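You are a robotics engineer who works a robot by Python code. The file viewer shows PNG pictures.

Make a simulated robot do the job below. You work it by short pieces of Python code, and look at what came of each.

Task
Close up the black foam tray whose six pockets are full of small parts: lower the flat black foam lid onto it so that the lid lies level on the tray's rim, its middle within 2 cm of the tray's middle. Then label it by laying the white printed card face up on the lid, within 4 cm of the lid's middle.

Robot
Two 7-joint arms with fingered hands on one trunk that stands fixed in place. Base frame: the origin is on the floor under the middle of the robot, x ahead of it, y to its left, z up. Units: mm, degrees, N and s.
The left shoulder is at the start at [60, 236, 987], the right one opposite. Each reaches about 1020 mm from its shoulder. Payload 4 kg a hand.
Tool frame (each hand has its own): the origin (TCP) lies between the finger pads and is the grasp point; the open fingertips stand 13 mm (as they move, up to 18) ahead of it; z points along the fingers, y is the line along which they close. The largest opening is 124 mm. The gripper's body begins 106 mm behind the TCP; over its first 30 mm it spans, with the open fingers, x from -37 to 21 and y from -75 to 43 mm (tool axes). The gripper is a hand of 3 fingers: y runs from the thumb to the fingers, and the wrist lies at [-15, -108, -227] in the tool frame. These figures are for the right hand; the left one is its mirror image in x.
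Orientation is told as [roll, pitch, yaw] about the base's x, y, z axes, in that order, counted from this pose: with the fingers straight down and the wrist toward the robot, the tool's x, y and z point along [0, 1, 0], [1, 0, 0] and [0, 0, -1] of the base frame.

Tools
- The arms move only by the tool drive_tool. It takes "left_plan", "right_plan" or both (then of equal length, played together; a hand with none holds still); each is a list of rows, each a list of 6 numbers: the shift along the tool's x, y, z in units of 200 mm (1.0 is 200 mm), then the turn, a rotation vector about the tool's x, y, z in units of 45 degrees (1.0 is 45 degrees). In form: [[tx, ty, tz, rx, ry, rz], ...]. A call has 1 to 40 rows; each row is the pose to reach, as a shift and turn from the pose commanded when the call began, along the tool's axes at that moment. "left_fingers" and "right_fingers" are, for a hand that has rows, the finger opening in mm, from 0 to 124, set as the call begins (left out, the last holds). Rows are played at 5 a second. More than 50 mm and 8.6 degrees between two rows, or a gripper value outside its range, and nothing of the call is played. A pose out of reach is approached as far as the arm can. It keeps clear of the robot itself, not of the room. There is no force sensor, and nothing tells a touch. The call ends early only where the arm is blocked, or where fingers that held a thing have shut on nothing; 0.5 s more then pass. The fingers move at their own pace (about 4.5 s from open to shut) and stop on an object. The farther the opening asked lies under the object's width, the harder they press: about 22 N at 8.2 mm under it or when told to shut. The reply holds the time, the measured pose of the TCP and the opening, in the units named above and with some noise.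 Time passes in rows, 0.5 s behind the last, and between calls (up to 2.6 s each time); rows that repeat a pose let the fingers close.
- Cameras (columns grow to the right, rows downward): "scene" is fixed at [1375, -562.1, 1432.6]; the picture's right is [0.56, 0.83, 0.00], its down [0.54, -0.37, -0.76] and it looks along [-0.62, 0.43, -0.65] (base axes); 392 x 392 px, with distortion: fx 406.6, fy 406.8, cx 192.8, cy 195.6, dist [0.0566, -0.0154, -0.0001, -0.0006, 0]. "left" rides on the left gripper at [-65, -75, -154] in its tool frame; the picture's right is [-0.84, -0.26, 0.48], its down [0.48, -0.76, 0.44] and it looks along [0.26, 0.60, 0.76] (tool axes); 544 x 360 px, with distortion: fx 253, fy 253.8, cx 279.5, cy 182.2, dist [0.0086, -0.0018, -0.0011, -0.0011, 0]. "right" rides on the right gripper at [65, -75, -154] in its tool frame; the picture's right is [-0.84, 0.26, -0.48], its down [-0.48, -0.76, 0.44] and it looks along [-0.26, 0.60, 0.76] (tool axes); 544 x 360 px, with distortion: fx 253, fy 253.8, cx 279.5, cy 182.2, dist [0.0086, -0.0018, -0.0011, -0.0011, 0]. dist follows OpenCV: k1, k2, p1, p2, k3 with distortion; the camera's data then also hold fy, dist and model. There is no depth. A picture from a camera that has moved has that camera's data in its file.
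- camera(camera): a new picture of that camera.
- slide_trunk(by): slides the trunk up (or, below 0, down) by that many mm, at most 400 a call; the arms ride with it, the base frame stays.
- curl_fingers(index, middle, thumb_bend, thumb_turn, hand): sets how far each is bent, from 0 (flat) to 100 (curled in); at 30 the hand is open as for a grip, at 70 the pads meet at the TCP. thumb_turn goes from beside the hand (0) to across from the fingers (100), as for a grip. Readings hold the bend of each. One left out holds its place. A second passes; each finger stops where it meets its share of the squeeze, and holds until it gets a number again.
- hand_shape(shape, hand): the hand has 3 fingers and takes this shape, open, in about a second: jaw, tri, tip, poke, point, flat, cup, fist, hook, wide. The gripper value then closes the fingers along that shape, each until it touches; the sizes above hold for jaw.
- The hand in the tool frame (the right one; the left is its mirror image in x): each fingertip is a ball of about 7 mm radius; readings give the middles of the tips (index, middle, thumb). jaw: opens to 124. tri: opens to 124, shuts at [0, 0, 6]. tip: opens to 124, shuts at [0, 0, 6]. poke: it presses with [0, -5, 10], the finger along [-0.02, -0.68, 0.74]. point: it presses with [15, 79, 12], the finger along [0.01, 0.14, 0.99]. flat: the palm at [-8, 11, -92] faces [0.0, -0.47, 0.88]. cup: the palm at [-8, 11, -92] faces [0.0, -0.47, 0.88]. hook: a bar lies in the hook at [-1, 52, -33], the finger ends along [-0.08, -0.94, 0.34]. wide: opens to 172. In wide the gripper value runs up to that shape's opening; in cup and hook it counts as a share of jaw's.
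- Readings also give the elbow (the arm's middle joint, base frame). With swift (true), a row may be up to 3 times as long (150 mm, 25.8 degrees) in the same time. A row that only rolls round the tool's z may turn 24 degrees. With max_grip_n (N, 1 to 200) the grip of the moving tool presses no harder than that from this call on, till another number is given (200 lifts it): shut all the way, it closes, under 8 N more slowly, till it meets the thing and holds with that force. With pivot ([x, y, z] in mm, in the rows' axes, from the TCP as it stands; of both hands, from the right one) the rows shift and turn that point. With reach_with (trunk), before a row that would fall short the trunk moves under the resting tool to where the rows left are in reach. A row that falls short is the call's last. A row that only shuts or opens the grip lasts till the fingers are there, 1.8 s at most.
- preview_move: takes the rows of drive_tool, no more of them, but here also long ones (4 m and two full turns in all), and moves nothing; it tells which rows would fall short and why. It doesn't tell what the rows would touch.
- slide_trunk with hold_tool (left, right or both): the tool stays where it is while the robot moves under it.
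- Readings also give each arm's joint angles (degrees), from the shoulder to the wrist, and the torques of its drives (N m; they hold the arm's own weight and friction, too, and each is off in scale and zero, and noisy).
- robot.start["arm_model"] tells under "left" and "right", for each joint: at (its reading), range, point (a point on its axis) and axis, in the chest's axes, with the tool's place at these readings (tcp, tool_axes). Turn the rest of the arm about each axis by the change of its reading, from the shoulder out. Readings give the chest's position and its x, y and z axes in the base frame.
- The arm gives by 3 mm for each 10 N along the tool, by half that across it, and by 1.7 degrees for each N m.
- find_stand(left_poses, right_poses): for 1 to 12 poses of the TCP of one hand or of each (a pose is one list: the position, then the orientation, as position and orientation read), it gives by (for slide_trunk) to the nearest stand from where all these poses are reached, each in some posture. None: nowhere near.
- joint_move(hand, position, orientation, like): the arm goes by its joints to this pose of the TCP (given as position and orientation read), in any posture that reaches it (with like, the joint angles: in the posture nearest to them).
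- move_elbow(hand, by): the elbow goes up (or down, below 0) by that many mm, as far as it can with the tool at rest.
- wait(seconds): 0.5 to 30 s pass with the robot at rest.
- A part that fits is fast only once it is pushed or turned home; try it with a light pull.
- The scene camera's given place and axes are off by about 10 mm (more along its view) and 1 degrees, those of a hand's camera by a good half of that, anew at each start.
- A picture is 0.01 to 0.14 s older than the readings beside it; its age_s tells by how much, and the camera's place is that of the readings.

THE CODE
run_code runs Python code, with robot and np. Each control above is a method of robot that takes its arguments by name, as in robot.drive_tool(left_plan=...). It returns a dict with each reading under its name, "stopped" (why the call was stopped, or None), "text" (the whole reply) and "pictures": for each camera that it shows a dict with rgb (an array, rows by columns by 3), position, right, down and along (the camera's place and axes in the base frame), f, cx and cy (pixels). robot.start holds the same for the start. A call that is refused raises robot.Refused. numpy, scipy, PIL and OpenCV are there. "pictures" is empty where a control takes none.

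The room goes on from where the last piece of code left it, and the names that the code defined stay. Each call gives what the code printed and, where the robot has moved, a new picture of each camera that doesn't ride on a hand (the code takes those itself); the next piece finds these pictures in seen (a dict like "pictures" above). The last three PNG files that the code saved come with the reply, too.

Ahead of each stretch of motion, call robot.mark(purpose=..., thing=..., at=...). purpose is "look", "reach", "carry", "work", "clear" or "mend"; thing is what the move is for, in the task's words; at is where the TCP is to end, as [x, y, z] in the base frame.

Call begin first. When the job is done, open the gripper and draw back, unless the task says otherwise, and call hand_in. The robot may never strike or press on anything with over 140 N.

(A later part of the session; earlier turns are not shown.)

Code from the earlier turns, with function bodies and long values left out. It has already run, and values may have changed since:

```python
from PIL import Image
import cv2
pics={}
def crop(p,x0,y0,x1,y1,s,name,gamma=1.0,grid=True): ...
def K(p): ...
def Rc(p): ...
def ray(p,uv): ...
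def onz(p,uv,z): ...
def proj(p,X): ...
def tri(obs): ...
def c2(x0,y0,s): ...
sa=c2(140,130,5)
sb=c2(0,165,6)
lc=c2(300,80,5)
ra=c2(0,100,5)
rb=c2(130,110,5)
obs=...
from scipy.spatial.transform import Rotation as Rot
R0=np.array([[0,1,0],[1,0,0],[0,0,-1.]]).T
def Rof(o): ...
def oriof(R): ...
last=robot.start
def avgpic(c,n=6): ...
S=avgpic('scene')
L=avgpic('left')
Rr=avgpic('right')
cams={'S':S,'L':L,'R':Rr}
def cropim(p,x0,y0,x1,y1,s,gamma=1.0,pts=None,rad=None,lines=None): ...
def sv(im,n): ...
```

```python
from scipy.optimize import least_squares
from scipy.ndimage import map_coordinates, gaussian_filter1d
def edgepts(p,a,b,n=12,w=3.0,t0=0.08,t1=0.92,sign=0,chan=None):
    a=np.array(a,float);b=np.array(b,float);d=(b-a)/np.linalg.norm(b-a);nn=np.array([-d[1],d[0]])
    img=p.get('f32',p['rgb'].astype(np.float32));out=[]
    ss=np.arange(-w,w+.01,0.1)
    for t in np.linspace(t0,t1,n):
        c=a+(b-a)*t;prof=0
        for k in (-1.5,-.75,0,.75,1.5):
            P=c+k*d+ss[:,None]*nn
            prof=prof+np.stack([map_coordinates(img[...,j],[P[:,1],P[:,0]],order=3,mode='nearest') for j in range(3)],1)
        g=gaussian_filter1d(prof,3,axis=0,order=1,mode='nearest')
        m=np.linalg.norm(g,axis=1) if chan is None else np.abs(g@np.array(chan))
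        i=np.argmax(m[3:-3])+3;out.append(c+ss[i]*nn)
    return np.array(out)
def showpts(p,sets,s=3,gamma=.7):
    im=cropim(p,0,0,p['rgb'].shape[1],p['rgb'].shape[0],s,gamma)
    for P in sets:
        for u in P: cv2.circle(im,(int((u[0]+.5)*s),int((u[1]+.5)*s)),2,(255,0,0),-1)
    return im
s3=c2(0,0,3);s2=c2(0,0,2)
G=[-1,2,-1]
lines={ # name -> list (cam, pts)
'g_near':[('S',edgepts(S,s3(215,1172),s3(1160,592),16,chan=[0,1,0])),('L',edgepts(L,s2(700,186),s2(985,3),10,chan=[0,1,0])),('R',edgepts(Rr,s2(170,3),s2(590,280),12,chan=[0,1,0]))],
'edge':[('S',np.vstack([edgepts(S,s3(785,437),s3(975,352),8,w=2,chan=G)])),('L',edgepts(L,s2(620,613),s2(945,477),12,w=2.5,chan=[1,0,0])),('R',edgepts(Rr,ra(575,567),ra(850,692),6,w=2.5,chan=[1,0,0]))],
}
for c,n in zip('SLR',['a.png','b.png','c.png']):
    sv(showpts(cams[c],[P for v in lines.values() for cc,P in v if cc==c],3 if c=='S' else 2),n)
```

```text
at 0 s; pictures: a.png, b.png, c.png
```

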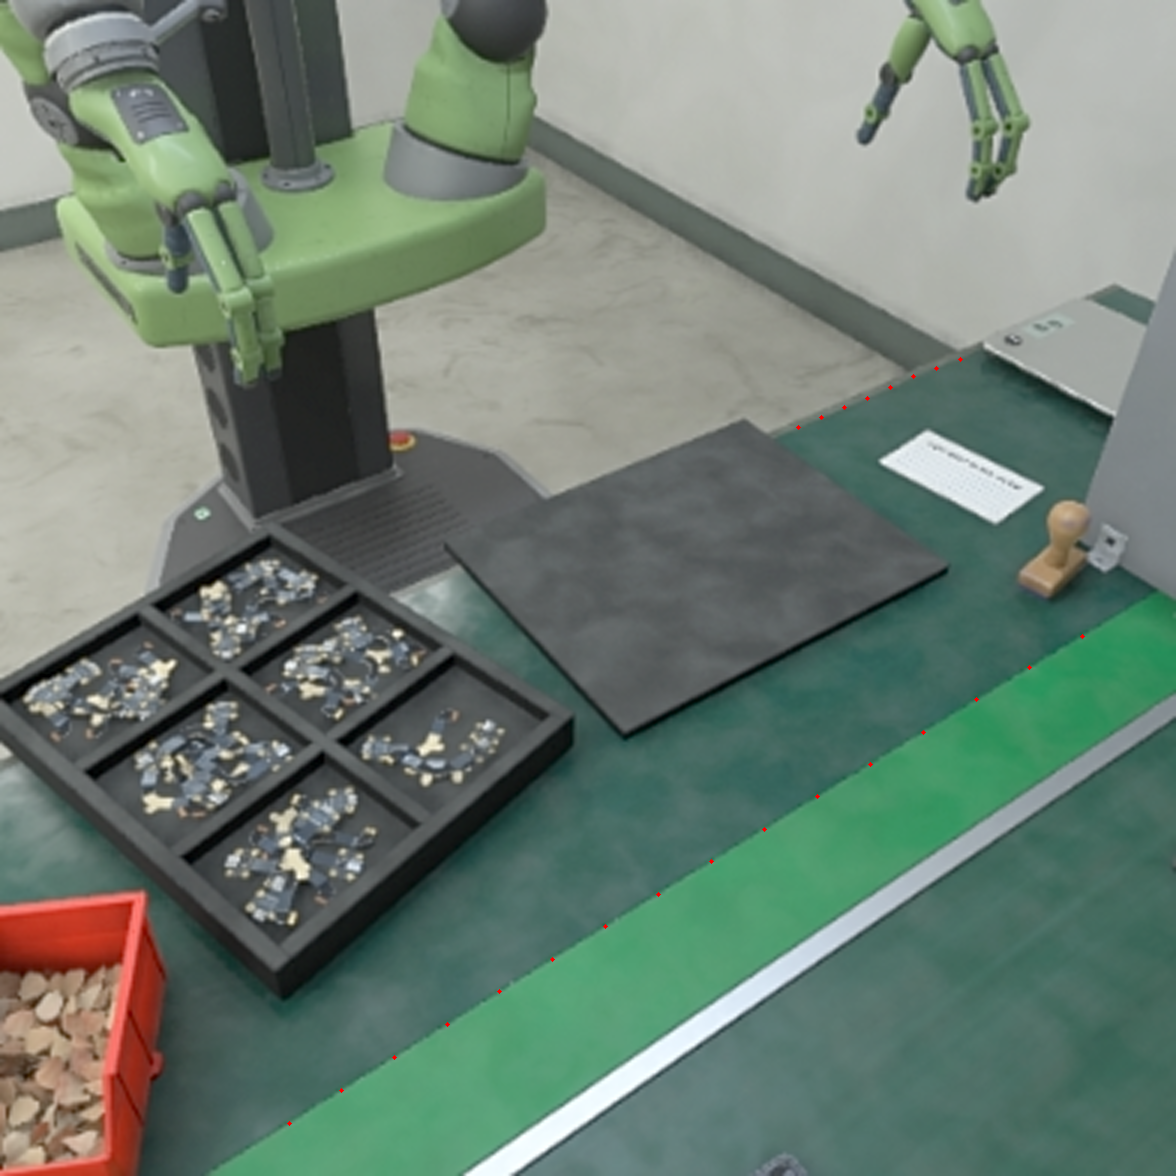

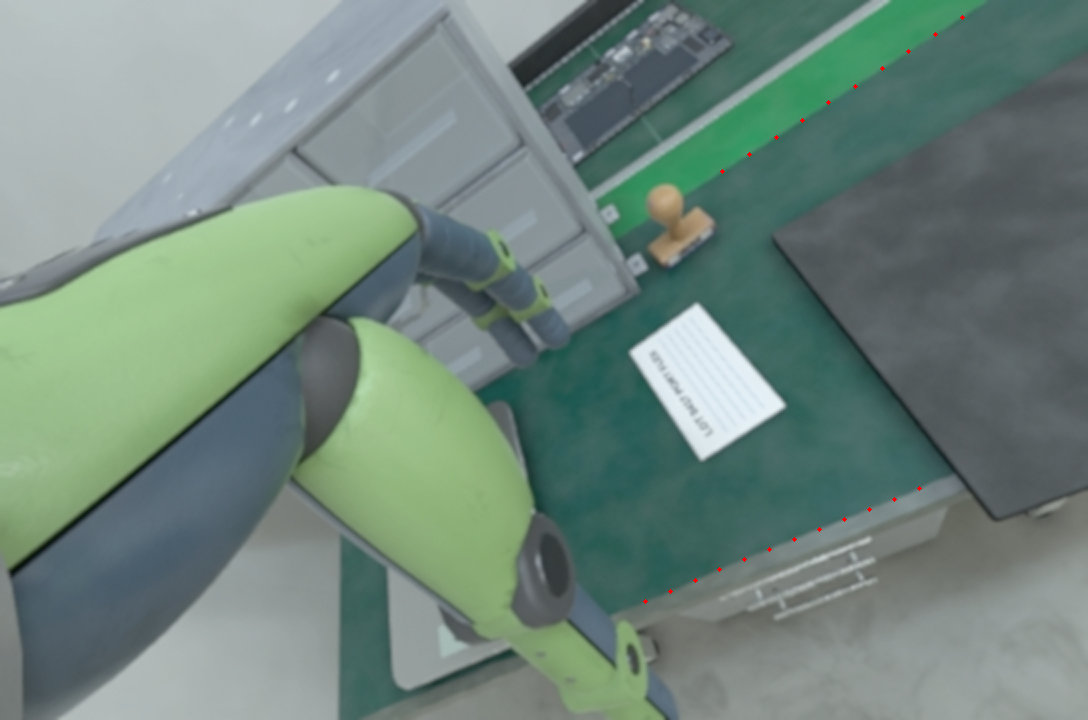

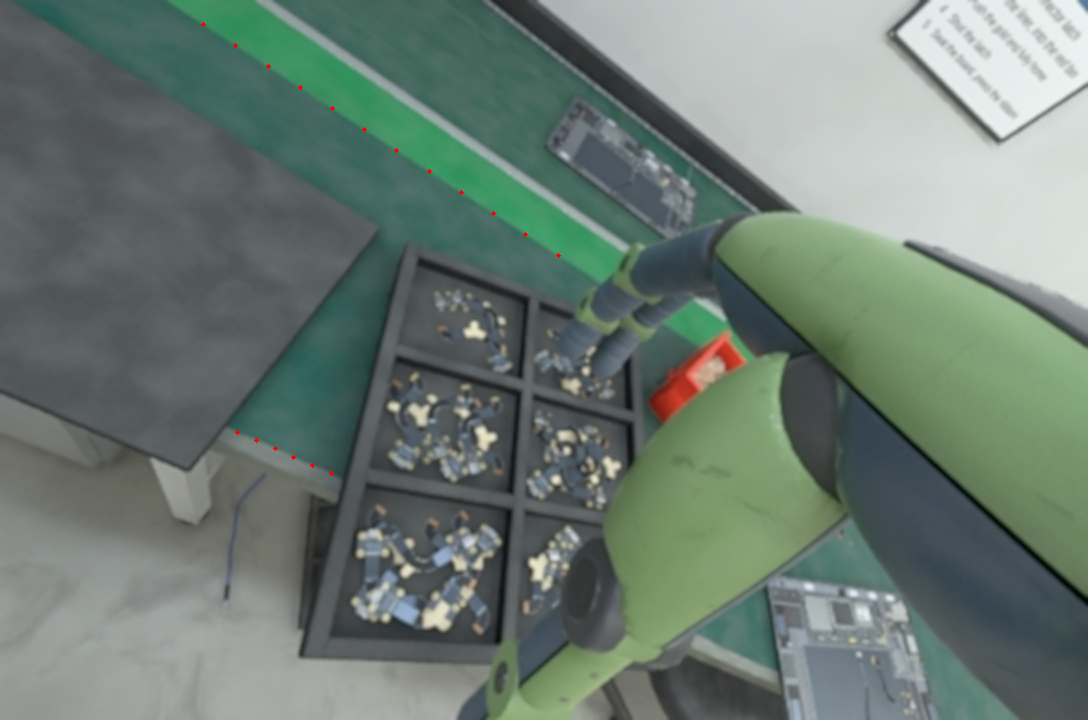

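```python
def corr(p,c):
    q=dict(p);R=Rc(p);U,_,Vt=np.linalg.svd(R);R=U@Vt
    q['position']=np.array(p['position'])+R@c[:3]
    R2=R@Rot.from_rotvec(np.radians(c[3:6])).as_matrix()
    q['right'],q['down'],q['along']=R2.T
    return q
def rect(cx,cy,yaw,a,b,z,sx,sy):
    t=np.radians(yaw);return np.array([cx+sx*a/2*np.cos(t)-sy*b/2*np.sin(t),cy+sx*a/2*np.sin(t)+sy*b/2*np.cos(t),z])
sg={'nl':(-1,1),'fl':(1,1),'fr':(1,-1),'nr':(-1,-1)}
obs['tray_fr']=[('S',sb(551,955))]
obs['trayb_fr']=[('S',sb(567,1010))]
obs['trayb_fl']=[('S',sb(1146,497))]
obs['lidb_fr']=[('S',sa(343,583))]
obs['lidb_fl']=[('S',sa(880,303))]
ta=c2(40,70,8);tb=c2(275,10,8);tl=c2(230,130,8);tr=c2(260,130,8)
tips=[('S',S['right_tips'][2],ta(153,197),.6),('S',S['right_tips'][1],ta(333,443),1),('S',S['left_tips'][2],tb(104,287),.6),('S',S['left_tips'][0],tb(397,435),.6),('S',S['left_tips'][1],tb(435,422),.8),
('L',L['left_tips'][0],tl(375,293),1.2),('L',L['left_tips'][1],tl(248,368),1.2),('R',Rr['right_tips'][0],tr(210,340),1.5),('R',Rr['right_tips'][1],tr(337,410),1.5)]
names=['zt','lx','ly','lyaw','la','lb','lt','cx','cy','cyaw','ca','cb','tx','ty','tyaw','ta','tb','th','ex','gx','eyaw','rim','xs','sx','sy','sz']
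x0=np.array([762,753,-16,0,268,330,6,800,260,8,128,76,738,-390,15,338,268,25,660,980,0,12,110,943,212,818.]+[0]*18)
def model(x):
    v=dict(zip(names,x));P={}
    for k,s in sg.items():
        P['lid_'+k]=rect(v['lx'],v['ly'],v['lyaw'],v['la'],v['lb'],v['zt']+v['lt'],*s)
        P['lidb_'+k]=rect(v['lx'],v['ly'],v['lyaw'],v['la'],v['lb'],v['zt'],*s)
        P['card_'+k]=rect(v['cx'],v['cy'],v['cyaw'],v['ca'],v['cb'],v['zt']+.5,*s)
        P['tray_'+k]=rect(v['tx'],v['ty'],v['tyaw'],v['ta'],v['tb'],v['zt']+v['th'],*s)
        P['trayb_'+k]=rect(v['tx'],v['ty'],v['tyaw'],v['ta'],v['tb'],v['zt'],*s)
        P['tray_in_'+k]=rect(v['tx'],v['ty'],v['tyaw'],v['ta']-2*v['rim'],v['tb']-2*v['rim'],v['zt']+v['th'],*s)
    P['tray_x1']=rect(v['tx'],v['ty'],v['tyaw'],v['xs'],0,v['zt']+v['th'],1,0)
    P['tray_x2']=rect(v['tx'],v['ty'],v['tyaw'],v['xs'],0,v['zt']+v['th'],-1,0)
    P['stamp']=np.array([v['sx'],v['sy'],v['sz']])
    return v,P
def linedist(p,A,B,pts):
    n=cv2.undistortPoints(np.array(pts,float)[:,None],K(p),np.array(p['dist'],float))[:,0]
    N=np.cross((A-p['position'])@Rc(p),(B-p['position'])@Rc(p))
    return (n@N[:2]+N[2])/np.linalg.norm(N[:2])*p['f']
def res0(x,verbose=False):
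    v,P=model(x);n=len(names);cc={c:x[n+6*i:n+6*i+6] for i,c in enumerate('SLR')}
    C={c:corr(cams[c],cc[c]) for c in 'SLR'};r=[]
    for k,o in obs.items():
        for c,uv in o:
            e=proj(C[c],P[k])[0]-uv;r+=list(e/0.5)
            if verbose:print(k,c,e.round(2))
    for c,X,uv,s in tips:
        e=proj(C[c],X)[0]-uv;r+=list(e/s)
        if verbose:print('tip',c,e.round(2))
    t=np.tan(np.radians(v['eyaw']))
    for k,key in (('g_near','gx'),('edge','ex')):
        for c,pts in lines[k]:
            e=linedist(C[c],np.array([v[key]+t*500,-500,v['zt']]),np.array([v[key]-t*500,500,v['zt']]),pts);r+=list(e/0.6)
            if verbose:print(k,c,e.round(1))
    r+=list(cc['S']/[8,8,12,.8,.8,.8])+list(cc['L']/[4,4,6,.5,.5,.5])+list(cc['R']/[4,4,6,.5,.5,.5])
    return np.array(r)
sol=least_squares(res0,x0,loss='soft_l1',f_scale=2);res0(sol.x,True)
sd=np.sqrt(np.diag(np.linalg.inv(sol.jac.T@sol.jac)))
for i,k in enumerate(names):print(k,round(sol.x[i],1),round(sd[i],1))
print(sol.x[len(names):].reshape(3,6).round(2))
```

```text
lid_nl S [-0.14  0.44]
lid_nl L [0.24 0.06]
lid_fl S [0.25 0.07]
lid_fl L [-0.62  0.05]
lid_fr S [-0.03 -0.  ]
lid_fr R [-0.01  0.44]
lid_nr S [-0.11 -0.31]
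lid_nr R [-0.13 -0.54]
card_nl S [-0.17  0.66]
card_nl L [-0.24  0.12]
card_fl S [0.15 0.33]
card_fl L [0.17 0.1 ]
card_fr S [0.3  0.31]
card_fr L [0.11 0.47]
card_nr S [0.12 0.44]
card_nr L [0.21 0.12]
tray_fl S [ 0.23 -0.35]
tray_fl R [-0.06  0.04]
tray_nl S [ 0.73 -0.11]
tray_nl R [0.7  0.75]
tray_x1 S [-0.28  0.55]
tray_x1 R [-0.38  0.28]
tray_x2 S [0.12 0.19]
tray_x2 R [0.07 0.32]
tray_in_fl S [0.33 0.08]
tray_in_fl R [ 0.1  -0.14]
tray_in_nl S [ 0.01 -0.11]
tray_in_nl R [-0.16 -0.59]
stamp S [ 0.36 -0.15]
stamp L [0.3  0.09]
tray_fr S [-0.19 -0.63]
trayb_fr S [0.  0.1]
trayb_fl S [0.27 0.26]
lidb_fr S [-0.33  0.11]
lidb_fl S [-0.2   0.14]
tip S [-0.63 -0.1 ]
tip S [0.01 0.05]
tip S [ 0.41 -0.16]
tip S [-0.09  0.17]
tip S [-0.22  0.19]
tip L [ 0.29 -0.4 ]
tip L [-0.08  0.4 ]
tip R [-0.31 -1.16]
tip R [-1.27 -0.45]
g_near S [-0.1 -0.2 -0.1 -0.  -0.1 -0.1  0.   0.1  0.1  0.2  0.2  0.2  0.1  0.1
  0.2  0.4]
g_near L [-0.2 -0.4 -0.2 -0.2  0.1 -0.2  0.   0.1  0.2  0. ]
g_near R [ 0.  -0.1 -0.   0.1 -0.  -0.1 -0.1 -0.  -0.2 -0.1 -0.2 -0.1]
edge S [ 0.2  0.1  0.1  0.4  0.2 -0.2  0.3  0.9]
edge L [-0.4 -0.7 -0.2  0.2  0.3  0.1  0.2  0.  -0.1 -0.  -0.3 -0.1]
edge R [-0.1  0.3  0.1 -0.1 -0.1  0.1]
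zt 752.6 1.3
lx 762.1 1.1
ly -13.7 0.8
lyaw -0.7 0.2
la 266.3 1.1
lb 335.9 1.3
lt 8.2 0.8
cx 808.9 1.1
cy 266.4 1.2
cyaw 7.9 0.4
ca 128.6 1.0
cb 77.6 0.8
tx 746.0 1.6
ty -387.0 1.0
tyaw 14.5 0.2
ta 336.0 1.4
tb 266.1 1.1
th 32.3 0.8
ex 663.1 1.1
gx 1011.4 1.4
eyaw 0.1 0.2
rim 11.4 0.4
xs 109.0 1.2
sx 950.5 1.5
sy 217.3 1.5
sz 812.7 1.5
[[ 2.13 -3.41 15.26 -0.46  0.43  0.34]
 [-2.07  0.49  3.33 -0.04 -0.62 -0.28]
 [ 0.99 -3.64  2.83 -0.06  0.65 -0.07]]
at 0 s; pictures: none, as the robot has not moved
```

```python
V,P=model(sol.x);n=len(names);CC={c:sol.x[n+6*i:n+6*i+6] for i,c in enumerate('SLR')}
Sc,Lc,Rcam=[corr(cams[c],CC[c]) for c in 'SLR']
def ortho(p,xr,yr,z,s=2,gamma=.7,grid=50):
    xs=np.arange(xr[1],xr[0],-1/s);ys=np.arange(yr[1],yr[0],-1/s)
    X,Y=np.meshgrid(xs,ys,indexing='ij')
    Q=np.stack([X.ravel(),Y.ravel(),np.full(X.size,z)],1)
    c=(Q-p['position'])@Rc(p);xn=c[:,0]/c[:,2];yn=c[:,1]/c[:,2];r2=xn**2+yn**2;k1,k2,p1,p2,k3=p['dist']
    f=1+k1*r2+k2*r2**2;u=(xn*f+2*p1*xn*yn+p2*(r2+2*xn**2))*p['f']+p['cx'];v=(yn*f+p1*(r2+2*yn**2)+2*p2*xn*yn)*p['fy']+p['cy']
    bad=(c[:,2]<=0)|(r2>3);u[bad]=-10
    im=cv2.remap(p['rgb'],u.reshape(X.shape).astype(np.float32),v.reshape(X.shape).astype(np.float32),cv2.INTER_CUBIC)
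    im=((im/255.)**gamma*255).astype(np.uint8)
    for x in range(int(np.ceil(xr[0]/grid)*grid),int(xr[1]),grid):
        r=int((xr[1]-x)*s);cv2.line(im,(0,r),(12,r),(255,255,0),1);cv2.putText(im,str(x),(14,r+4),0,.4,(255,255,0),1)
        for y in range(int(np.ceil(yr[0]/grid)*grid),int(yr[1]),grid): cv2.circle(im,(int((yr[1]-y)*s),r),1,(255,255,0),-1)
    for y in range(int(np.ceil(yr[0]/grid)*grid),int(yr[1]),grid):
        c=int((yr[1]-y)*s);cv2.line(im,(c,0),(c,12),(255,255,0),1);cv2.putText(im,str(y),(c-12,24),0,.4,(255,255,0),1)
    return im
zt=V['zt']
sv(ortho(Sc,(500,1100),(-700,650),zt,1),'a.png')
sv(np.hstack([ortho(Lc,(500,1100),(0,650),zt,1),ortho(Rcam,(500,1100),(-900,0),zt,1)]),'b.png')
sv(np.hstack([ortho(Lc,(600,700),(120,220),zt,4,grid=20),ortho(Sc,(600,700),(120,220),zt,4,grid=20),ortho(Rcam,(600,700),(-260,-160),zt,4,grid=20)]),'c.png')
for p,ys in((Lc,np.arange(180,260,2)),(Sc,np.arange(190,300,2)),(Rcam,np.arange(-250,-200,2))):
    print([ (x,int(np.mean([map_coordinates(p['f32'][...,0],proj(p,[x,y,zt])[:,::-1].T,order=1)[0] for y in ys]))) for x in range(636,672,2)])
```

```text
[(636, 98), (638, 87), (640, 89), (642, 88), (644, 94), (646, 118), (648, 90), (650, 76), (652, 84), (654, 94), (656, 94), (658, 94), (660, 92), (662, 74), (664, 45), (666, 38), (668, 37), (670, 36)]
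[(636, 117), (638, 117), (640, 118), (642, 118), (644, 119), (646, 120), (648, 119), (650, 116), (652, 107), (654, 95), (656, 86), (658, 81), (660, 76), (662, 69), (664, 60), (666, 52), (668, 47), (670, 45)]
[(636, 70), (638, 70), (640, 70), (642, 71), (644, 71), (646, 71), (648, 69), (650, 69), (652, 77), (654, 86), (656, 88), (658, 88), (660, 88), (662, 82), (664, 58), (666, 41), (668, 39), (670, 40)]
at 0 s; pictures: a.png, b.png, c.png
```

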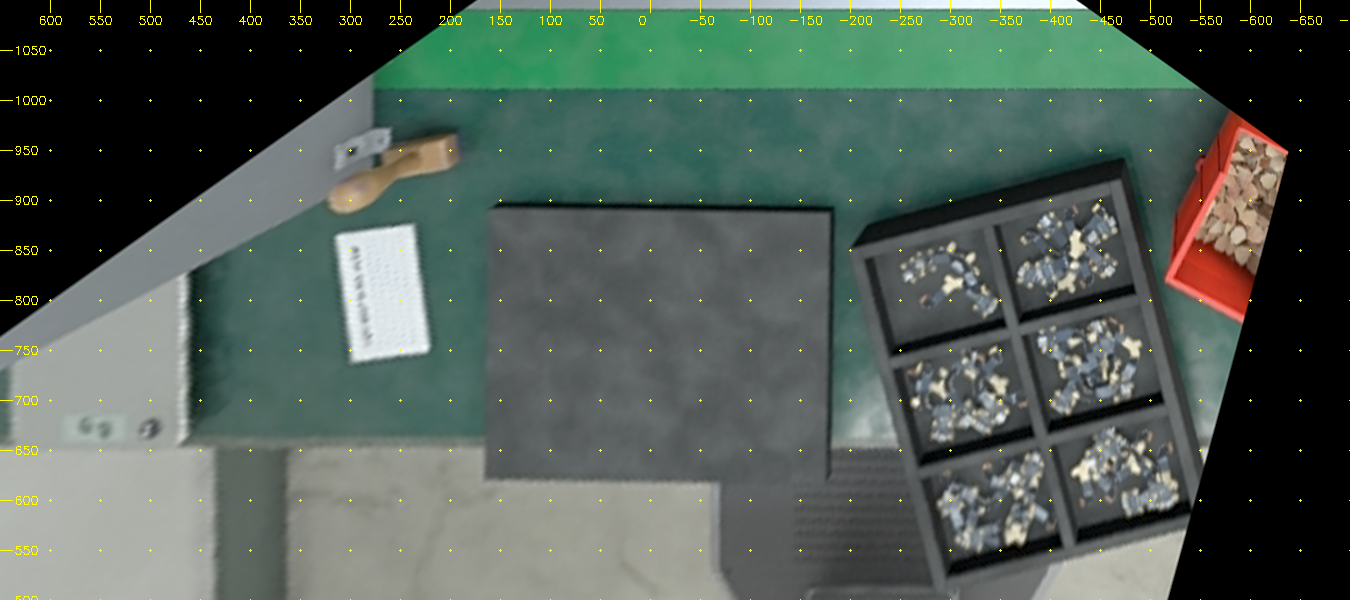

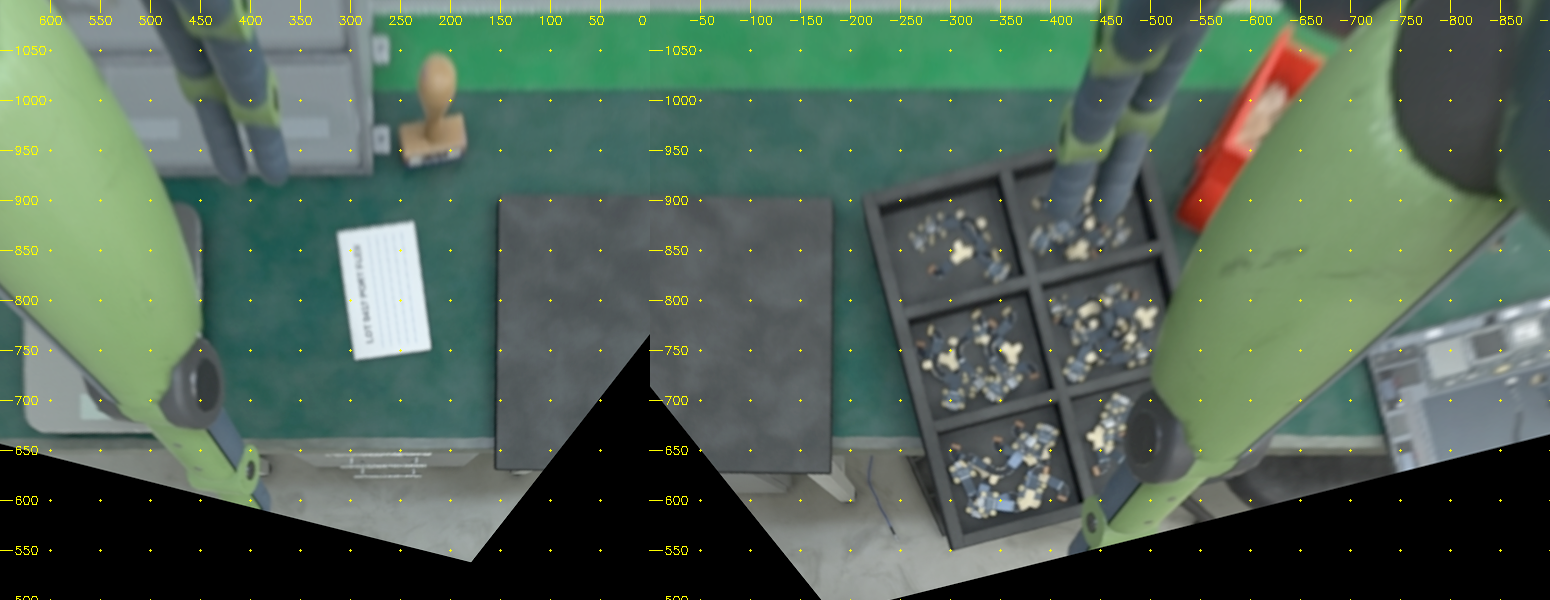

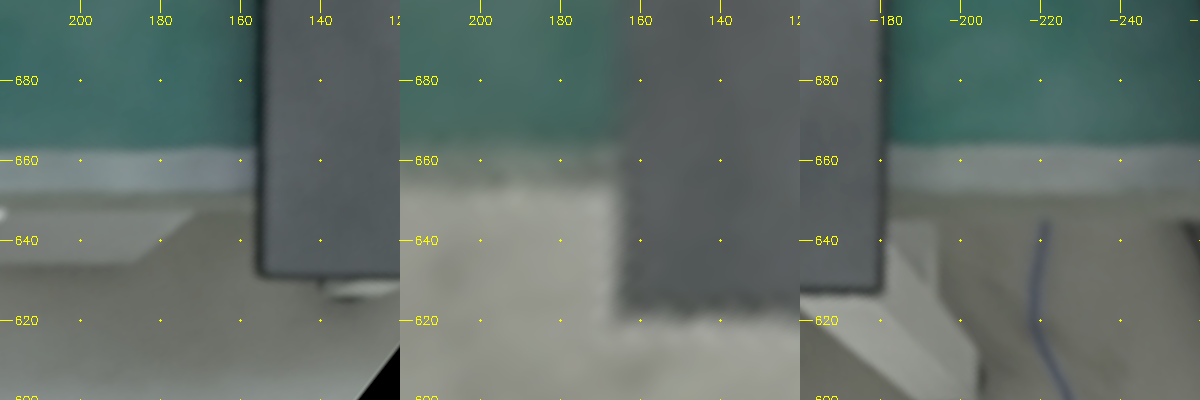

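```python
AM=robot.start['arm_model']
def fk(hand,q,rd=None,dz=0):
    rd=rd or last
    m=AM[hand];R=np.eye(3);t=np.zeros(3);pts=[]
    for i in range(7):
        p=np.array(m['point'][i]);a=np.array(m['axis'][i]);pts.append(R@p+t)
        Ri=Rot.from_rotvec(a/np.linalg.norm(a)*np.radians(q[i]-m['at'][i])).as_matrix()
        t=t+R@(p-Ri@p);R=R@Ri
    C=np.array(rd['chest axes']).T;c=np.array(rd['chest position'])+[0,0,dz]
    return C@(R@np.array(m['tcp'])+t)+c, C@R@np.array(m['tool_axes']).T, np.array(pts)@C.T+c
def ik(hand,pos,R,q0,w=0.02,dz=0):
    rg=np.array(AM[hand]['range']);q0=np.clip(q0,rg[:,0]+1.1,rg[:,1]-1.1)
    def f(q):
        p,Rq,_=fk(hand,q,dz=dz);return np.r_[p-pos,np.degrees(Rot.from_matrix(Rq@R.T).as_rotvec())*4,w*(q-q0)]
    s=least_squares(f,q0,bounds=(rg[:,0]+1,rg[:,1]-1));return s.x,np.linalg.norm(s.fun[:6])
def Rup(yaw,pitch,roll=0):   # thumb on top, fingers along heading yaw, pitched down
    B=np.array([[0,-1,0],[0,0,-1],[1,0,0.]]).T
    return Rot.from_euler('xyz',[roll,pitch,yaw],degrees=True).as_matrix()@B
def Rdn(yaw,pitch): return Rup(yaw,pitch,180)
print(np.linalg.det(Rup(0,0)),fk('left',last['left_joint angles'])[0])
q0=np.array(last['left_joint angles'])
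rng=np.random.default_rng(0)
poses=[('lidpick',[637,-14,757],0,0),('lidpick20',[637,-14,757],0,15),('lidplace',[710,-245,792],-75.5,28),('cardpress',[770,262,760],0,50),('cardpick',[625,260,753],0,10),('cardplace',[733,-337,800],-75,45),('cardplace',[700,-350,800],-45,45)]
for nm,F in(('up',Rup),('dn',Rdn)):
  for k,p,y,pt in poses:
    if nm=='dn' and k=='lidplace':pt=38
    out=[]
    for q5,q6,q7 in((-27,28,160),(-27,28,-160),(-27,28,0),(0,-40,0),(120,-30,0),(-120,-30,0),(100,30,60),(-100,30,-60)):
        q,e=ik('left',np.array(p),F(y,pt),np.r_[q0[:4],q5,q6,q7])
        if e<2 and not any(np.abs(q-o).max()<40 for o in out):out.append(q)
    print(nm,k)
    for q in out:print('    ',q.round(),fk('left',q)[2][3].round())
```

```text
1.0 [656.31611548 308.035222   992.34571132]
up lidpick
     [-46.  62. -17. 120.  44. -45. 169.] [ 322.   44. 1220.]
     [ -63.   70.  -35.  120.   36.  -33. -169.] [ 252.  -41. 1203.]
     [ -37.   60.   -7.  120. -135.   51.  -20.] [ 354.   89. 1214.]
     [  6.  73.  40. 120.  37. -81. 124.] [ 448.  283. 1066.]
up lidpick20
     [-59.  61. -34. 116.  47. -14. 171.] [ 266.    9. 1244.]
     [ -17.   55.   15.  116. -116.   47.  -52.] [ 388.  197. 1211.]
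     [ -6.  59.  28. 116.  61. -57. 122.] [ 413.  244. 1172.]
     [ -53.   58.  -26.  116. -123.   19.  -24.] [ 289.   42. 1251.]
up lidplace
     [-21.  68.  13.  66. -18.  40. 142.] [ 414.  136. 1143.]
     [ -1.  82.  58.  66. 108. -58. -15.] [ 455.  207. 1033.]
     [ -34.   68.  -11.   66. -163.  -40.  -59.] [ 381.   78. 1166.]
     [-48.  74. -40.  66.  53.  49. 103.] [ 339.    4. 1156.]
up cardpress
     [-20.  56. -36.  78.  12.  49. 171.] [ 394.  208. 1203.]
     [  -3.   51.   -6.   78.  -20.   50. -168.] [ 393.  297. 1199.]
     [ 22.  57.  36.  78. 122. -64.  32.] [ 392.  402. 1131.]
     [ -22.   58.  -40.   78. -163.  -49.  -12.] [ 395.  194. 1201.]
up cardpick
     [-11.  41. -19. 134.   5. -38. 168.] [ 345.  288. 1262.]
     [ -27.   47.  -37.  134.   -7.  -38. -171.] [ 347.  209. 1263.]
     [   9.   39.    3.  134. -163.   41.  -33.] [ 337.  371. 1240.]
     [ 36.  45.  33. 134.  29. -49. 120.] [ 318.  475. 1174.]
     [-37.  54. -49. 134. 163.  41.  27.] [ 346.  137. 1248.]
up cardplace
up cardplace
dn lidpick
     [  31.  107.   41.  103.  -69. -103.  -76.] [391. 345. 793.]
     [ -53.   99.  -32.  103.   59. -114.   18.] [ 311.  -75. 1001.]
     [ 26. 103.  37. 103. 117. 110. 107.] [412. 330. 826.]
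dn lidpick20
     [ 36. 108.  48. 113. -57. -95. -84.] [375. 368. 781.]
     [ -40.   83.  -17.  113.   37. -114.    3.] [ 372.    5. 1085.]
     [ 28. 100.  42. 113. 131. 105. 103.] [414. 350. 844.]
dn lidplace
     [  14.   90.   57.   73.   40.   20. -134.] [453. 289. 942.]
     [-13.  74.   5.  73. -78. -53.  28.] [ 441.  173. 1089.]
     [-43.  85. -47.  73. -40. -82.  47.] [ 371.    3. 1080.]
     [ 20. 102.  74.  73. 163. -17.  88.] [437. 292. 868.]
dn cardpress
     [-41.  84. -70. 111.  -2. -63.  53.] [ 385.   28. 1094.]
     [ 43.  59.  43. 111.  -4. -55. -56.] [ 338.  507. 1077.]
     [ -1.  49. -14. 111.  -6. -59.  -8.] [ 387.  314. 1202.]
dn cardpick
     [ 63.  83.  37. 122. -68. -89. -57.] [260. 565. 886.]
     [ -35.  102.  -54.  122.   50. -114.   53.] [391.  14. 953.]
     [ 52.  76.  26. 122. 120. 102. 130.] [318. 537. 945.]
dn cardplace
     [  3. 113.  98.  54. 109. -29. 124.] [428. 163. 851.]
     [  -5.   90.   47.   54.   40.   21. -119.] [454. 169. 986.]
     [-26.  81.  -4.  54. -79. -44.  46.] [ 419.   80. 1068.]
     [-47.  93. -57.  54. -38. -67.  63.] [ 353.  -32. 1036.]
     [  1.  99.  70.  54. 163. -18.  97.] [450. 182. 923.]
dn cardplace
     [-70.  92. -57.  80.  -3. -46.  50.] [ 227. -117. 1075.]
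     [ -3.  91.  55.  80.  -4. -37. -75.] [455. 178. 979.]
     [-36.  73.   0.  80.  -8. -41. -11.] [ 378.   47. 1138.]
at 0 s; pictures: none, as the robot has not moved
```

```python
def pose(hand,rd=None):
    rd=rd or last;return np.array(rd[hand+'_position'],float),Rof(rd[hand+'_orientation'])
def rows(hand,poses,base=None):
    p0,Rb=base or pose(hand);out=[]
    for p,R in poses:
        out.append([float(v) for v in np.r_[Rb.T@(np.array(p)-p0)/200,np.degrees(Rot.from_matrix(Rb.T@R).as_rotvec())/45]])
    return out
def steps(hand,poses,base=None):
    a=[base or pose(hand)]+list(poses)
    return round(max(np.linalg.norm(np.array(x[0])-y[0]) for x,y in zip(a[:-1],a[1:])),1),round(max(np.degrees(Rot.from_matrix(x[1].T@y[1]).magnitude()) for x,y in zip(a[:-1],a[1:])),1),len(poses)
def ease(n,ramp=.25):
    t=(np.arange(n)+.5)/n;v=np.minimum(1,np.minimum(t,1-t)/ramp);return np.cumsum(v)/v.sum()
def bez(Ps,t):
    Ps=[np.array(p,float) for p in Ps]
    while len(Ps)>1:Ps=[a*(1-t)+b*t for a,b in zip(Ps[:-1],Ps[1:])]
    return Ps[0]
def slerp(Ra,Rb,t): return Rot.from_rotvec(Rot.from_matrix(Rb@Ra.T).as_rotvec()*t).as_matrix()@Ra
def trace(hand,poses,every=3):
    q=np.array(last[hand+'_joint angles'])
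    for i,(p,R) in enumerate(poses):
        q,e=ik(hand,np.array(p),R,q)
        if i%every==0 or i==len(poses)-1:print(i,np.round(p),q.round(),round(e,1),fk(hand,q)[2][3].round())
p0,Ra=pose('right');Rg=Rup(-0.7,5)
rv=Rot.from_matrix(Rg@Ra.T).as_rotvec();print(np.degrees(rv))
if rv[2]<0: rv=rv-2*np.pi*rv/np.linalg.norm(rv)
pre=np.array([585,-12,757.])
path1=[(bez([p0,[560,-130,880],[550,-12,775],pre],t),Rot.from_rotvec(rv*t).as_matrix()@Ra) for t in ease(26,.15)]
print(steps('right',path1))
rest=[(np.array([637,-12,757.]),Rg),(np.array([637,-12,860.]),Rg)]+[(bez([[637,-12,860],[708,-245,870]],t),Rup(-75.5*t,5+10*t)) for t in np.linspace(.1,1,9)]+[(np.array([708,-245,790]),Rup(-75.5,30))]
trace('right',path1+rest,2)
print(robot.preview_move(right_plan=rows('right',path1+rest))['text'])
print(tri([(Sc,sb(291,793)),(Rcam,rb(975,457))]))
```

```text
[-121.30253759    0.62547856  132.378367  ]
(np.float64(30.1), np.float64(8.1), 26)
0 [ 609. -326. 1008.] [-25.   8. -30. 108. -22.  28.   6.] 0.0 [ 149. -350. 1359.]
2 [ 602. -299.  990.] [-30.   9. -30. 111. -31.  26.  10.] 0.0 [ 153. -340. 1361.]
4 [ 591. -251.  958.] [-39.  13. -33. 117. -48.  23.  18.] 0.0 [ 166. -313. 1364.]
6 [ 582. -206.  926.] [-48.  19. -36. 121. -63.  20.  26.] 0.0 [ 183. -267. 1366.]
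8 [ 574. -164.  895.] [-55.  26. -39. 124. -78.  19.  33.] 0.0 [ 196. -211. 1361.]
10 [ 569. -128.  867.] [-59.  34. -38. 126. -91.  19.  39.] 0.0 [ 207. -156. 1349.]
12 [566. -96. 842.] [ -61.   41.  -35.  126. -102.   22.   41.] 0.0 [ 216. -110. 1332.]
14 [564. -69. 819.] [ -63.   47.  -33.  126. -110.   24.   39.] 0.0 [ 222.  -70. 1312.]
16 [565. -47. 799.] [ -64.   52.  -31.  126. -117.   26.   34.] 0.0 [ 225.  -36. 1290.]
18 [568. -30. 782.] [ -65.   57.  -31.  126. -124.   28.   29.] 0.0 [ 226.   -8. 1269.]
20 [573. -19. 769.] [ -66.   61.  -32.  127. -132.   30.   24.] 0.0 [ 228.   11. 1251.]
22 [580. -13. 761.] [ -66.   64.  -33.  128. -141.   31.   17.] 0.0 [ 231.   22. 1238.]
24 [584. -12. 757.] [ -66.   65.  -34.  128. -145.   32.   14.] 0.0 [ 234.   25. 1233.]
26 [637. -12. 757.] [ -61.   66.  -36.  121. -149.   28.   12.] 0.0 [ 261.   16. 1221.]
28 [644. -35. 861.] [ -75.   61.  -53.  121. -141.    9.    9.] 0.0 [ 182.   21. 1267.]
30 [660. -88. 863.] [ -79.   75.  -68.  114. -135.  -11.   22.] 0.0 [ 167.   85. 1198.]
32 [ 676. -140.  866.] [ -75.   85.  -78.  104. -136.  -30.   37.] 0.0 [ 197.  107. 1137.]
34 [ 692. -193.  868.] [ -67.   90.  -85.   93. -139.  -46.   51.] 0.0 [ 253.   94. 1100.]
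36 [ 708. -245.  870.] [ -55.   92.  -89.   79. -141.  -61.   65.] 0.0 [ 320.   52. 1079.]
37 [ 708 -245  790] [ -49.   87.  -81.   80. -133.  -59.   59.] 0.0 [ 348.   18. 1095.]
every row is in reach
right fingertips at the last pose, as now bent (base frame): [[691.0, -219.0, 728.0], [708.0, -214.0, 728.0], [716.0, -281.0, 849.0]]
(array([ 852.5, -510.9,  789. ]), [5.9, 5.9])
at 0 s; pictures: scene
```

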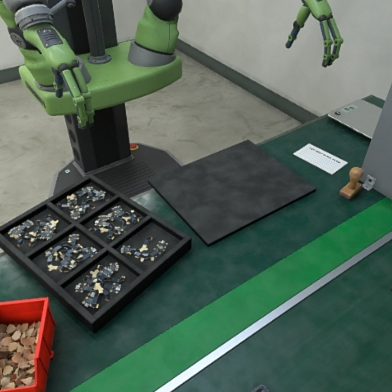

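```python
def show(r,hands=('left','right')):
    print('t',r['time_s'],'stopped:',r['stopped'],'chest',r['chest position'])
    for h in hands:
        print(h,{k[len(h)+1:]:v for k,v in r.items() if k.startswith(h+'_')})
        p,R=pose(h,r);print('  tips',(p+np.array(r[h+'_fingertips'])@R.T).round(1).tolist())
def go(hand,poses,fingers=None,base=None,**kw):
    global last
    a={hand+'_plan':rows(hand,poses,base)}
    if fingers is not None:a[hand+'_fingers']=fingers
    r=robot.drive_tool(**a,**kw);last=r;show(r,[hand])
    p,R=pose(hand);print('  err',(p-poses[-1][0]).round(1),np.degrees(Rot.from_matrix(R@poses[-1][1].T).as_rotvec()).round(1))
    return r
def look(c,n=4):
    return corr(avgpic(c,n),CC[c[0].upper()])
def outline(cx,cy,yaw,a,b,z):
    c=[rect(cx,cy,yaw,a,b,z,*s) for s in[(-1,1),(1,1),(1,-1),(-1,-1),(-1,1)]]
    return np.vstack([np.linspace(u,v,12) for u,v in zip(c[:-1],c[1:])])
def full(p,s=2,gamma=.7,**kw): return cropim(p,0,0,p['rgb'].shape[1],p['rgb'].shape[0],s,gamma,**kw)
robot.mark(purpose='reach',thing='flat black foam lid',at=[635,-12,757])
r=go('right',path1,34)
print(r['text'][:300])
R1=look('right')
lid_o=[outline(V['lx'],V['ly'],V['lyaw'],V['la'],V['lb'],z) for z in(zt,zt+V['lt'])]
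sv(full(R1,2,lines=lid_o+[np.linspace([652.5,-200,zt],[652.5,300,zt],20)],pts=R1['right_tips'],rad=7),'a.png')
sv(full(R1,2),'b.png')
```

```text
t 6.3 stopped: None chest [2.9, 0.8, 986.7]
right {'position': [584.9, -12.6, 757.3], 'orientation': [-1.1, 85.2, 178.2], 'opening': 34.7, 'shape': 'jaw', 'bend': [59.0, 59.0, 59.0, 100.0], 'fingertips': [[8.3, 24.3, 4.3], [-9.2, 24.2, 5.5], [-0.1, -25.1, 7.9]], 'joint angles': [-65.3, 64.3, -34.4, 129.3, -146.5, 32.8, 13.9], 'joint torques': [-4.54, -19.22, -3.25, -1.63, -0.05, 0.94, 0.02], 'elbow': [234.9, 24.4, 1232.1]}
  tips [[587.1, -20.9, 732.7], [588.5, -3.4, 732.7], [594.9, -12.7, 781.7]]
  err [-0.1 -0.6  0.3] [ 0.1 -0.2 -0. ]
time_s: 6.3
left_position: [658.2, 311.4, 991.2]
left_orientation: [-0.1, 0.2, 0.0]
left_opening: 123.7
left_shape: jaw
left_bend: [30.0, 30.0, 30.0, 98.0]
left_fingertips: [[-8.7, 68.8, 4.7], [8.8, 68.6, 5.0], [-0.1, -69.3, 2.3]]
left_joint angles: [-9.6, 14.7, -12.0, 101.2, -26.6, 28.3, 11.7]
left
at 6 s; pictures: scene, a.png, b.png
```

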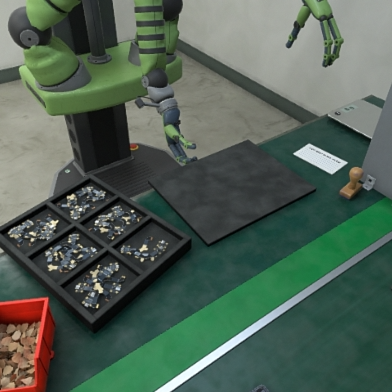

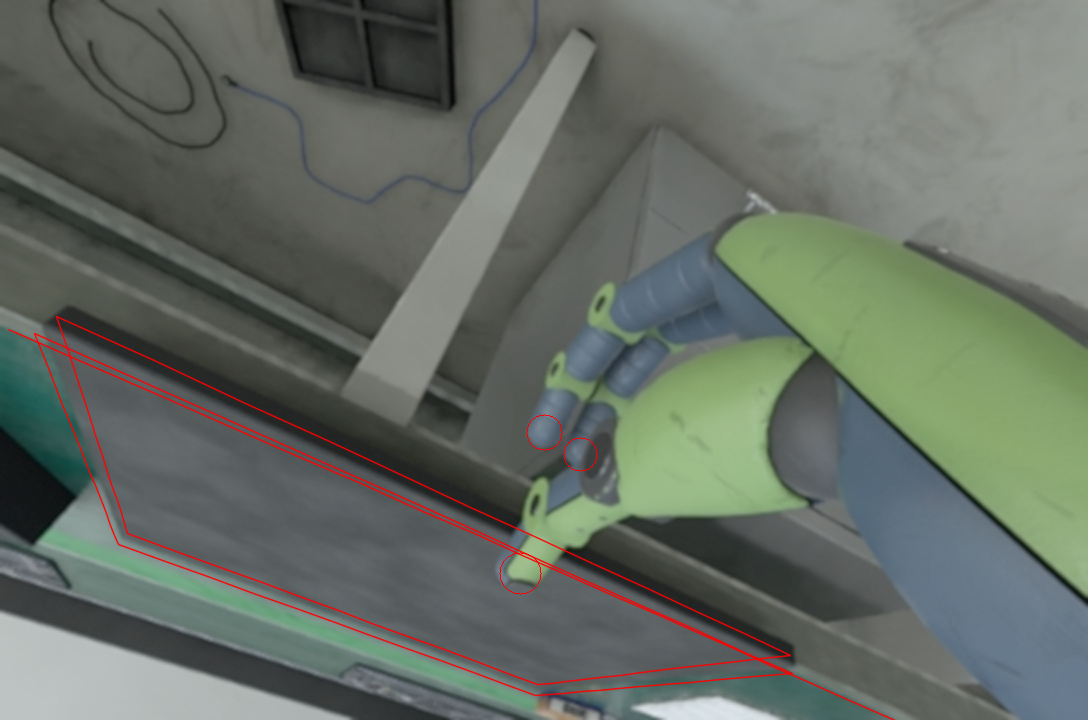

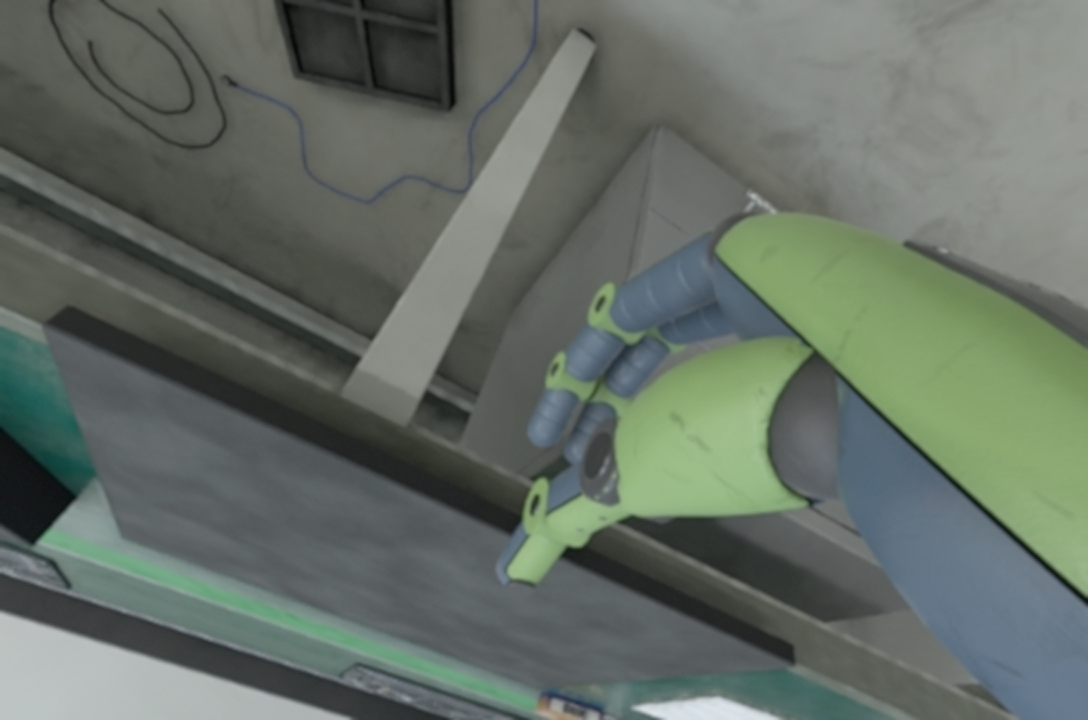

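```python
R1raw=avgpic('right',6);S1=avgpic('scene',6)
sv(np.vstack([np.hstack([cropim(R1raw,0,135,70,195,8,.7),cropim(R1raw,360,300,430,360,8,.7)]),np.hstack([cropim(R1raw,10,225,80,285,8,.7),cropim(R1raw,240,190,310,250,8,.7)])]),'a.png')
sv(cropim(corr(S1,CC['S']),140,100,220,190,10,.7,pts=S1['right_tips'],rad=7),'b.png')
```

```text
at 6 s; pictures: a.png, b.png
```

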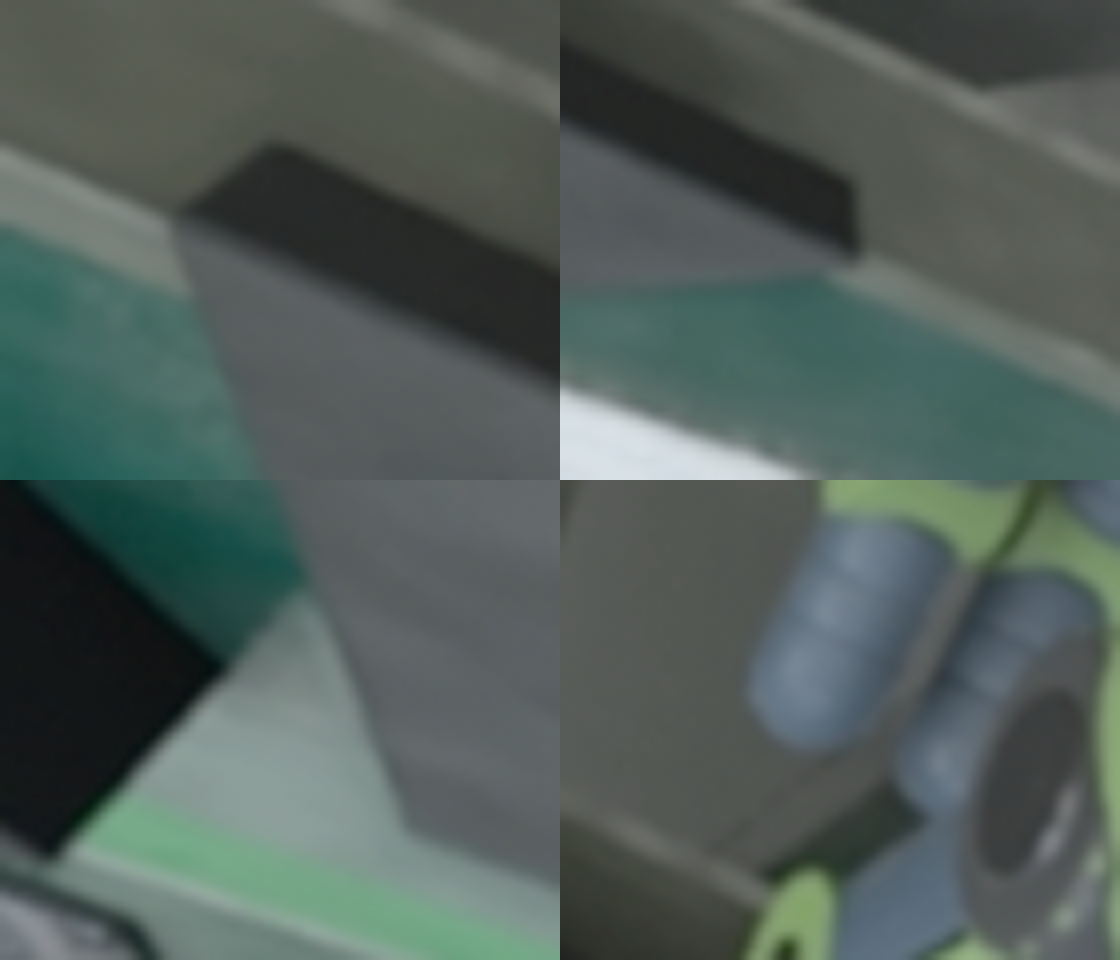

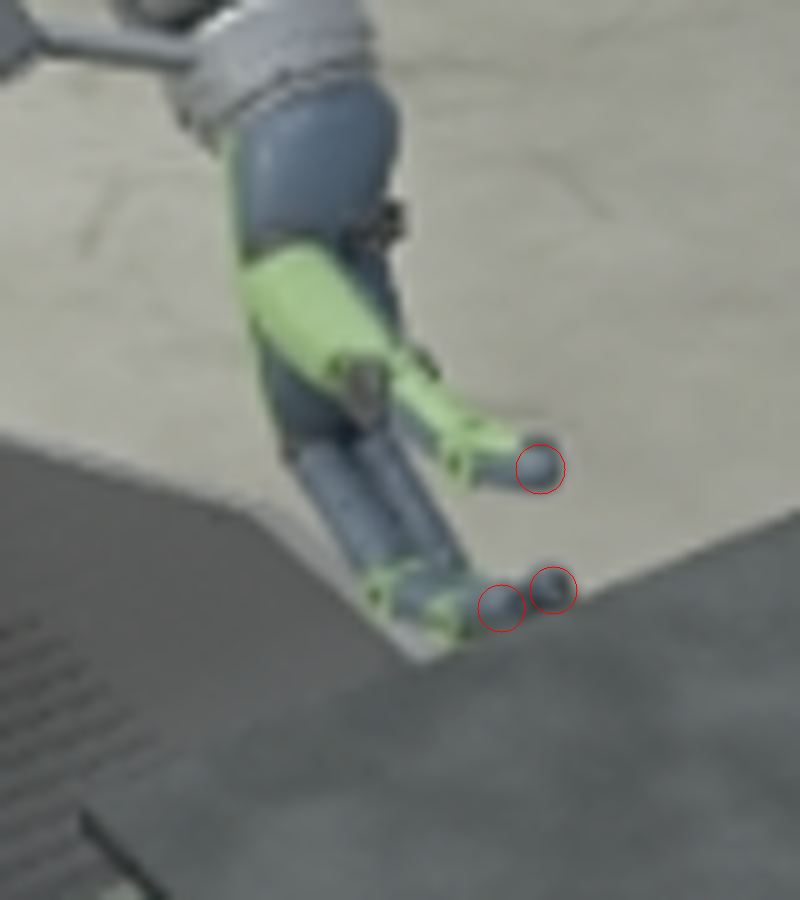

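```python
cams['R1']=R1raw
q1=c2(0,135,8);q2=c2(360,300,8);q3=c2(10,225,8);q4=c2(240,190,8);q5=c2(140,100,10)
obs['lid_nr'].append(('R1',q1(168,214)));obs['lidb_nr']=[('R1',q1(276,137))]
obs['lid_nl'].append(('R1',q2(300,267)));obs['lidb_nl']=[('R1',q2(293,180))]
obs['lid_fr'].append(('R1',q3(411,348)))
obs['trayb_fl'].append(('R1',q3(228,188)));obs['tray_fl'].append(('R1',q3(50,378)))
tips+=[('R1',R1raw['right_tips'][0],q4(254,207),.7),('S',S1['right_tips'][2],q5(540,466),.6),('S',S1['right_tips'][1],q5(551,589),.6)]
lines['edge'].append(('R1',np.array([q1(10,222),q1(150,290),q2(300,293),q2(540,398)])))
lines['tedge']=[('R1',np.array([q1(5,146),q1(150,208),q2(330,266),q2(540,355)])),('R',proj(Rcam,[[652.2,-220,zt],[652.2,-240,zt]])),('L',proj(Lc,[[652.2,170,zt],[652.2,200,zt]]))]
names2=names+['tex']
def res1(x,verbose=False):
    v,P=model(x);n=len(names2);v['tex']=x[n-1];cc={c:x[n+6*i:n+6*i+6] for i,c in enumerate('SLR')}
    hv=[c for c in cams if c!='S'];dv={c:x[n+18+6*i:n+24+6*i] for i,c in enumerate(hv)};dv['S']=np.zeros(6)
    C={c:corr(cams[c],cc[c[0]]+dv[c]) for c in cams};r=[]
    for k,o in obs.items():
        for c,uv in o:
            e=proj(C[c],P[k])[0]-uv;r+=list(e/0.5)
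            if verbose and np.abs(e).max()>.8:print(k,c,e.round(2))
    for c,X,uv,s in tips:
        e=proj(corr(cams[c],cc[c[0]]),X)[0]-uv;r+=list(e/s)
        if verbose:print('tip',c,e.round(2))
    t=np.tan(np.radians(v['eyaw']))
    for k,key in (('g_near','gx'),('edge','ex'),('tedge','tex')):
        for c,pts in lines[k]:
            e=linedist(C[c],np.array([v[key]+t*500,-500,v['zt']]),np.array([v[key]-t*500,500,v['zt']]),pts);r+=list(e/0.6)
            if verbose:print(k,c,np.abs(e).max().round(1))
    r+=list(cc['S']/[8,8,12,.8,.8,.8])+list(cc['L']/[4,4,6,.5,.5,.5])+list(cc['R']/[4,4,6,.5,.5,.5])
    for c in hv:r+=list(dv[c]/[1,1,1,.12,.12,.12])
    return np.array(r)
x1=np.r_[sol.x[:len(names)],652.5,sol.x[len(names):],np.zeros(18)]
sol1=least_squares(res1,x1,loss='soft_l1',f_scale=2);res1(sol1.x,True)
sd=np.sqrt(np.diag(np.linalg.inv(sol1.jac.T@sol1.jac)))
print([(k,round(float(sol1.x[i]),1),round(float(sd[i]),1)) for i,k in enumerate(names2)])
print(sol1.x[len(names2):].reshape(-1,6).round(2))
```

```text
tip S [-0.25 -0.11]
tip S [ 0.51 -0.03]
tip S [ 0.3  -0.34]
tip S [-0.2  -0.07]
tip S [-0.34 -0.05]
tip L [ 0.38 -0.7 ]
tip L [0.09 0.13]
tip R [-0.2  -1.46]
tip R [-1.24 -0.81]
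tip R1 [ 0.38 -0.21]
tip S [0.13 0.14]
tip S [ 0.36 -0.11]
g_near S 0.4
g_near L 0.3
g_near R 0.3
edge S 0.8
edge L 0.7
edge R 0.2
edge R1 1.6
tedge R1 1.3
tedge R 0.2
tedge L 0.8
[('zt', 750.1, 0.9), ('lx', 760.7, 0.9), ('ly', -13.2, 0.7), ('lyaw', -0.7, 0.1), ('la', 267.0, 0.9), ('lb', 337.0, 1.1), ('lt', 9.7, 0.3), ('cx', 808.6, 1.0), ('cy', 267.9, 1.2), ('cyaw', 7.8, 0.4), ('ca', 129.1, 0.9), ('cb', 78.1, 0.8), ('tx', 744.1, 1.2), ('ty', -387.8, 0.9), ('tyaw', 14.4, 0.1), ('ta', 337.1, 1.1), ('tb', 267.0, 1.0), ('th', 32.9, 0.5), ('ex', 661.7, 0.8), ('gx', 1010.8, 1.2), ('eyaw', 0.0, 0.1), ('rim', 11.4, 0.4), ('xs', 109.3, 1.2), ('sx', 950.4, 1.5), ('sy', 218.1, 1.5), ('sz', 810.9, 1.4), ('tex', 650.1, 0.9)]
[[ 5.200e-01 -3.080e+00  1.402e+01 -4.800e-01  4.900e-01  4.100e-01]
 [-2.530e+00  3.900e-01  2.550e+00 -1.500e-01 -5.300e-01 -6.000e-02]
 [ 1.360e+00 -4.300e+00  1.640e+00 -3.100e-01  5.300e-01 -9.000e-02]
 [-5.300e-01  4.700e-01  9.000e-02 -3.000e-02 -5.000e-02 -0.000e+00]
 [ 1.900e-01  5.900e-01 -8.000e-02 -4.000e-02  1.000e-02  2.000e-02]
 [-4.200e-01  8.900e-01  0.000e+00 -7.000e-02  0.000e+00 -2.000e-02]]
at 6 s; pictures: none, as the robot has not moved
```

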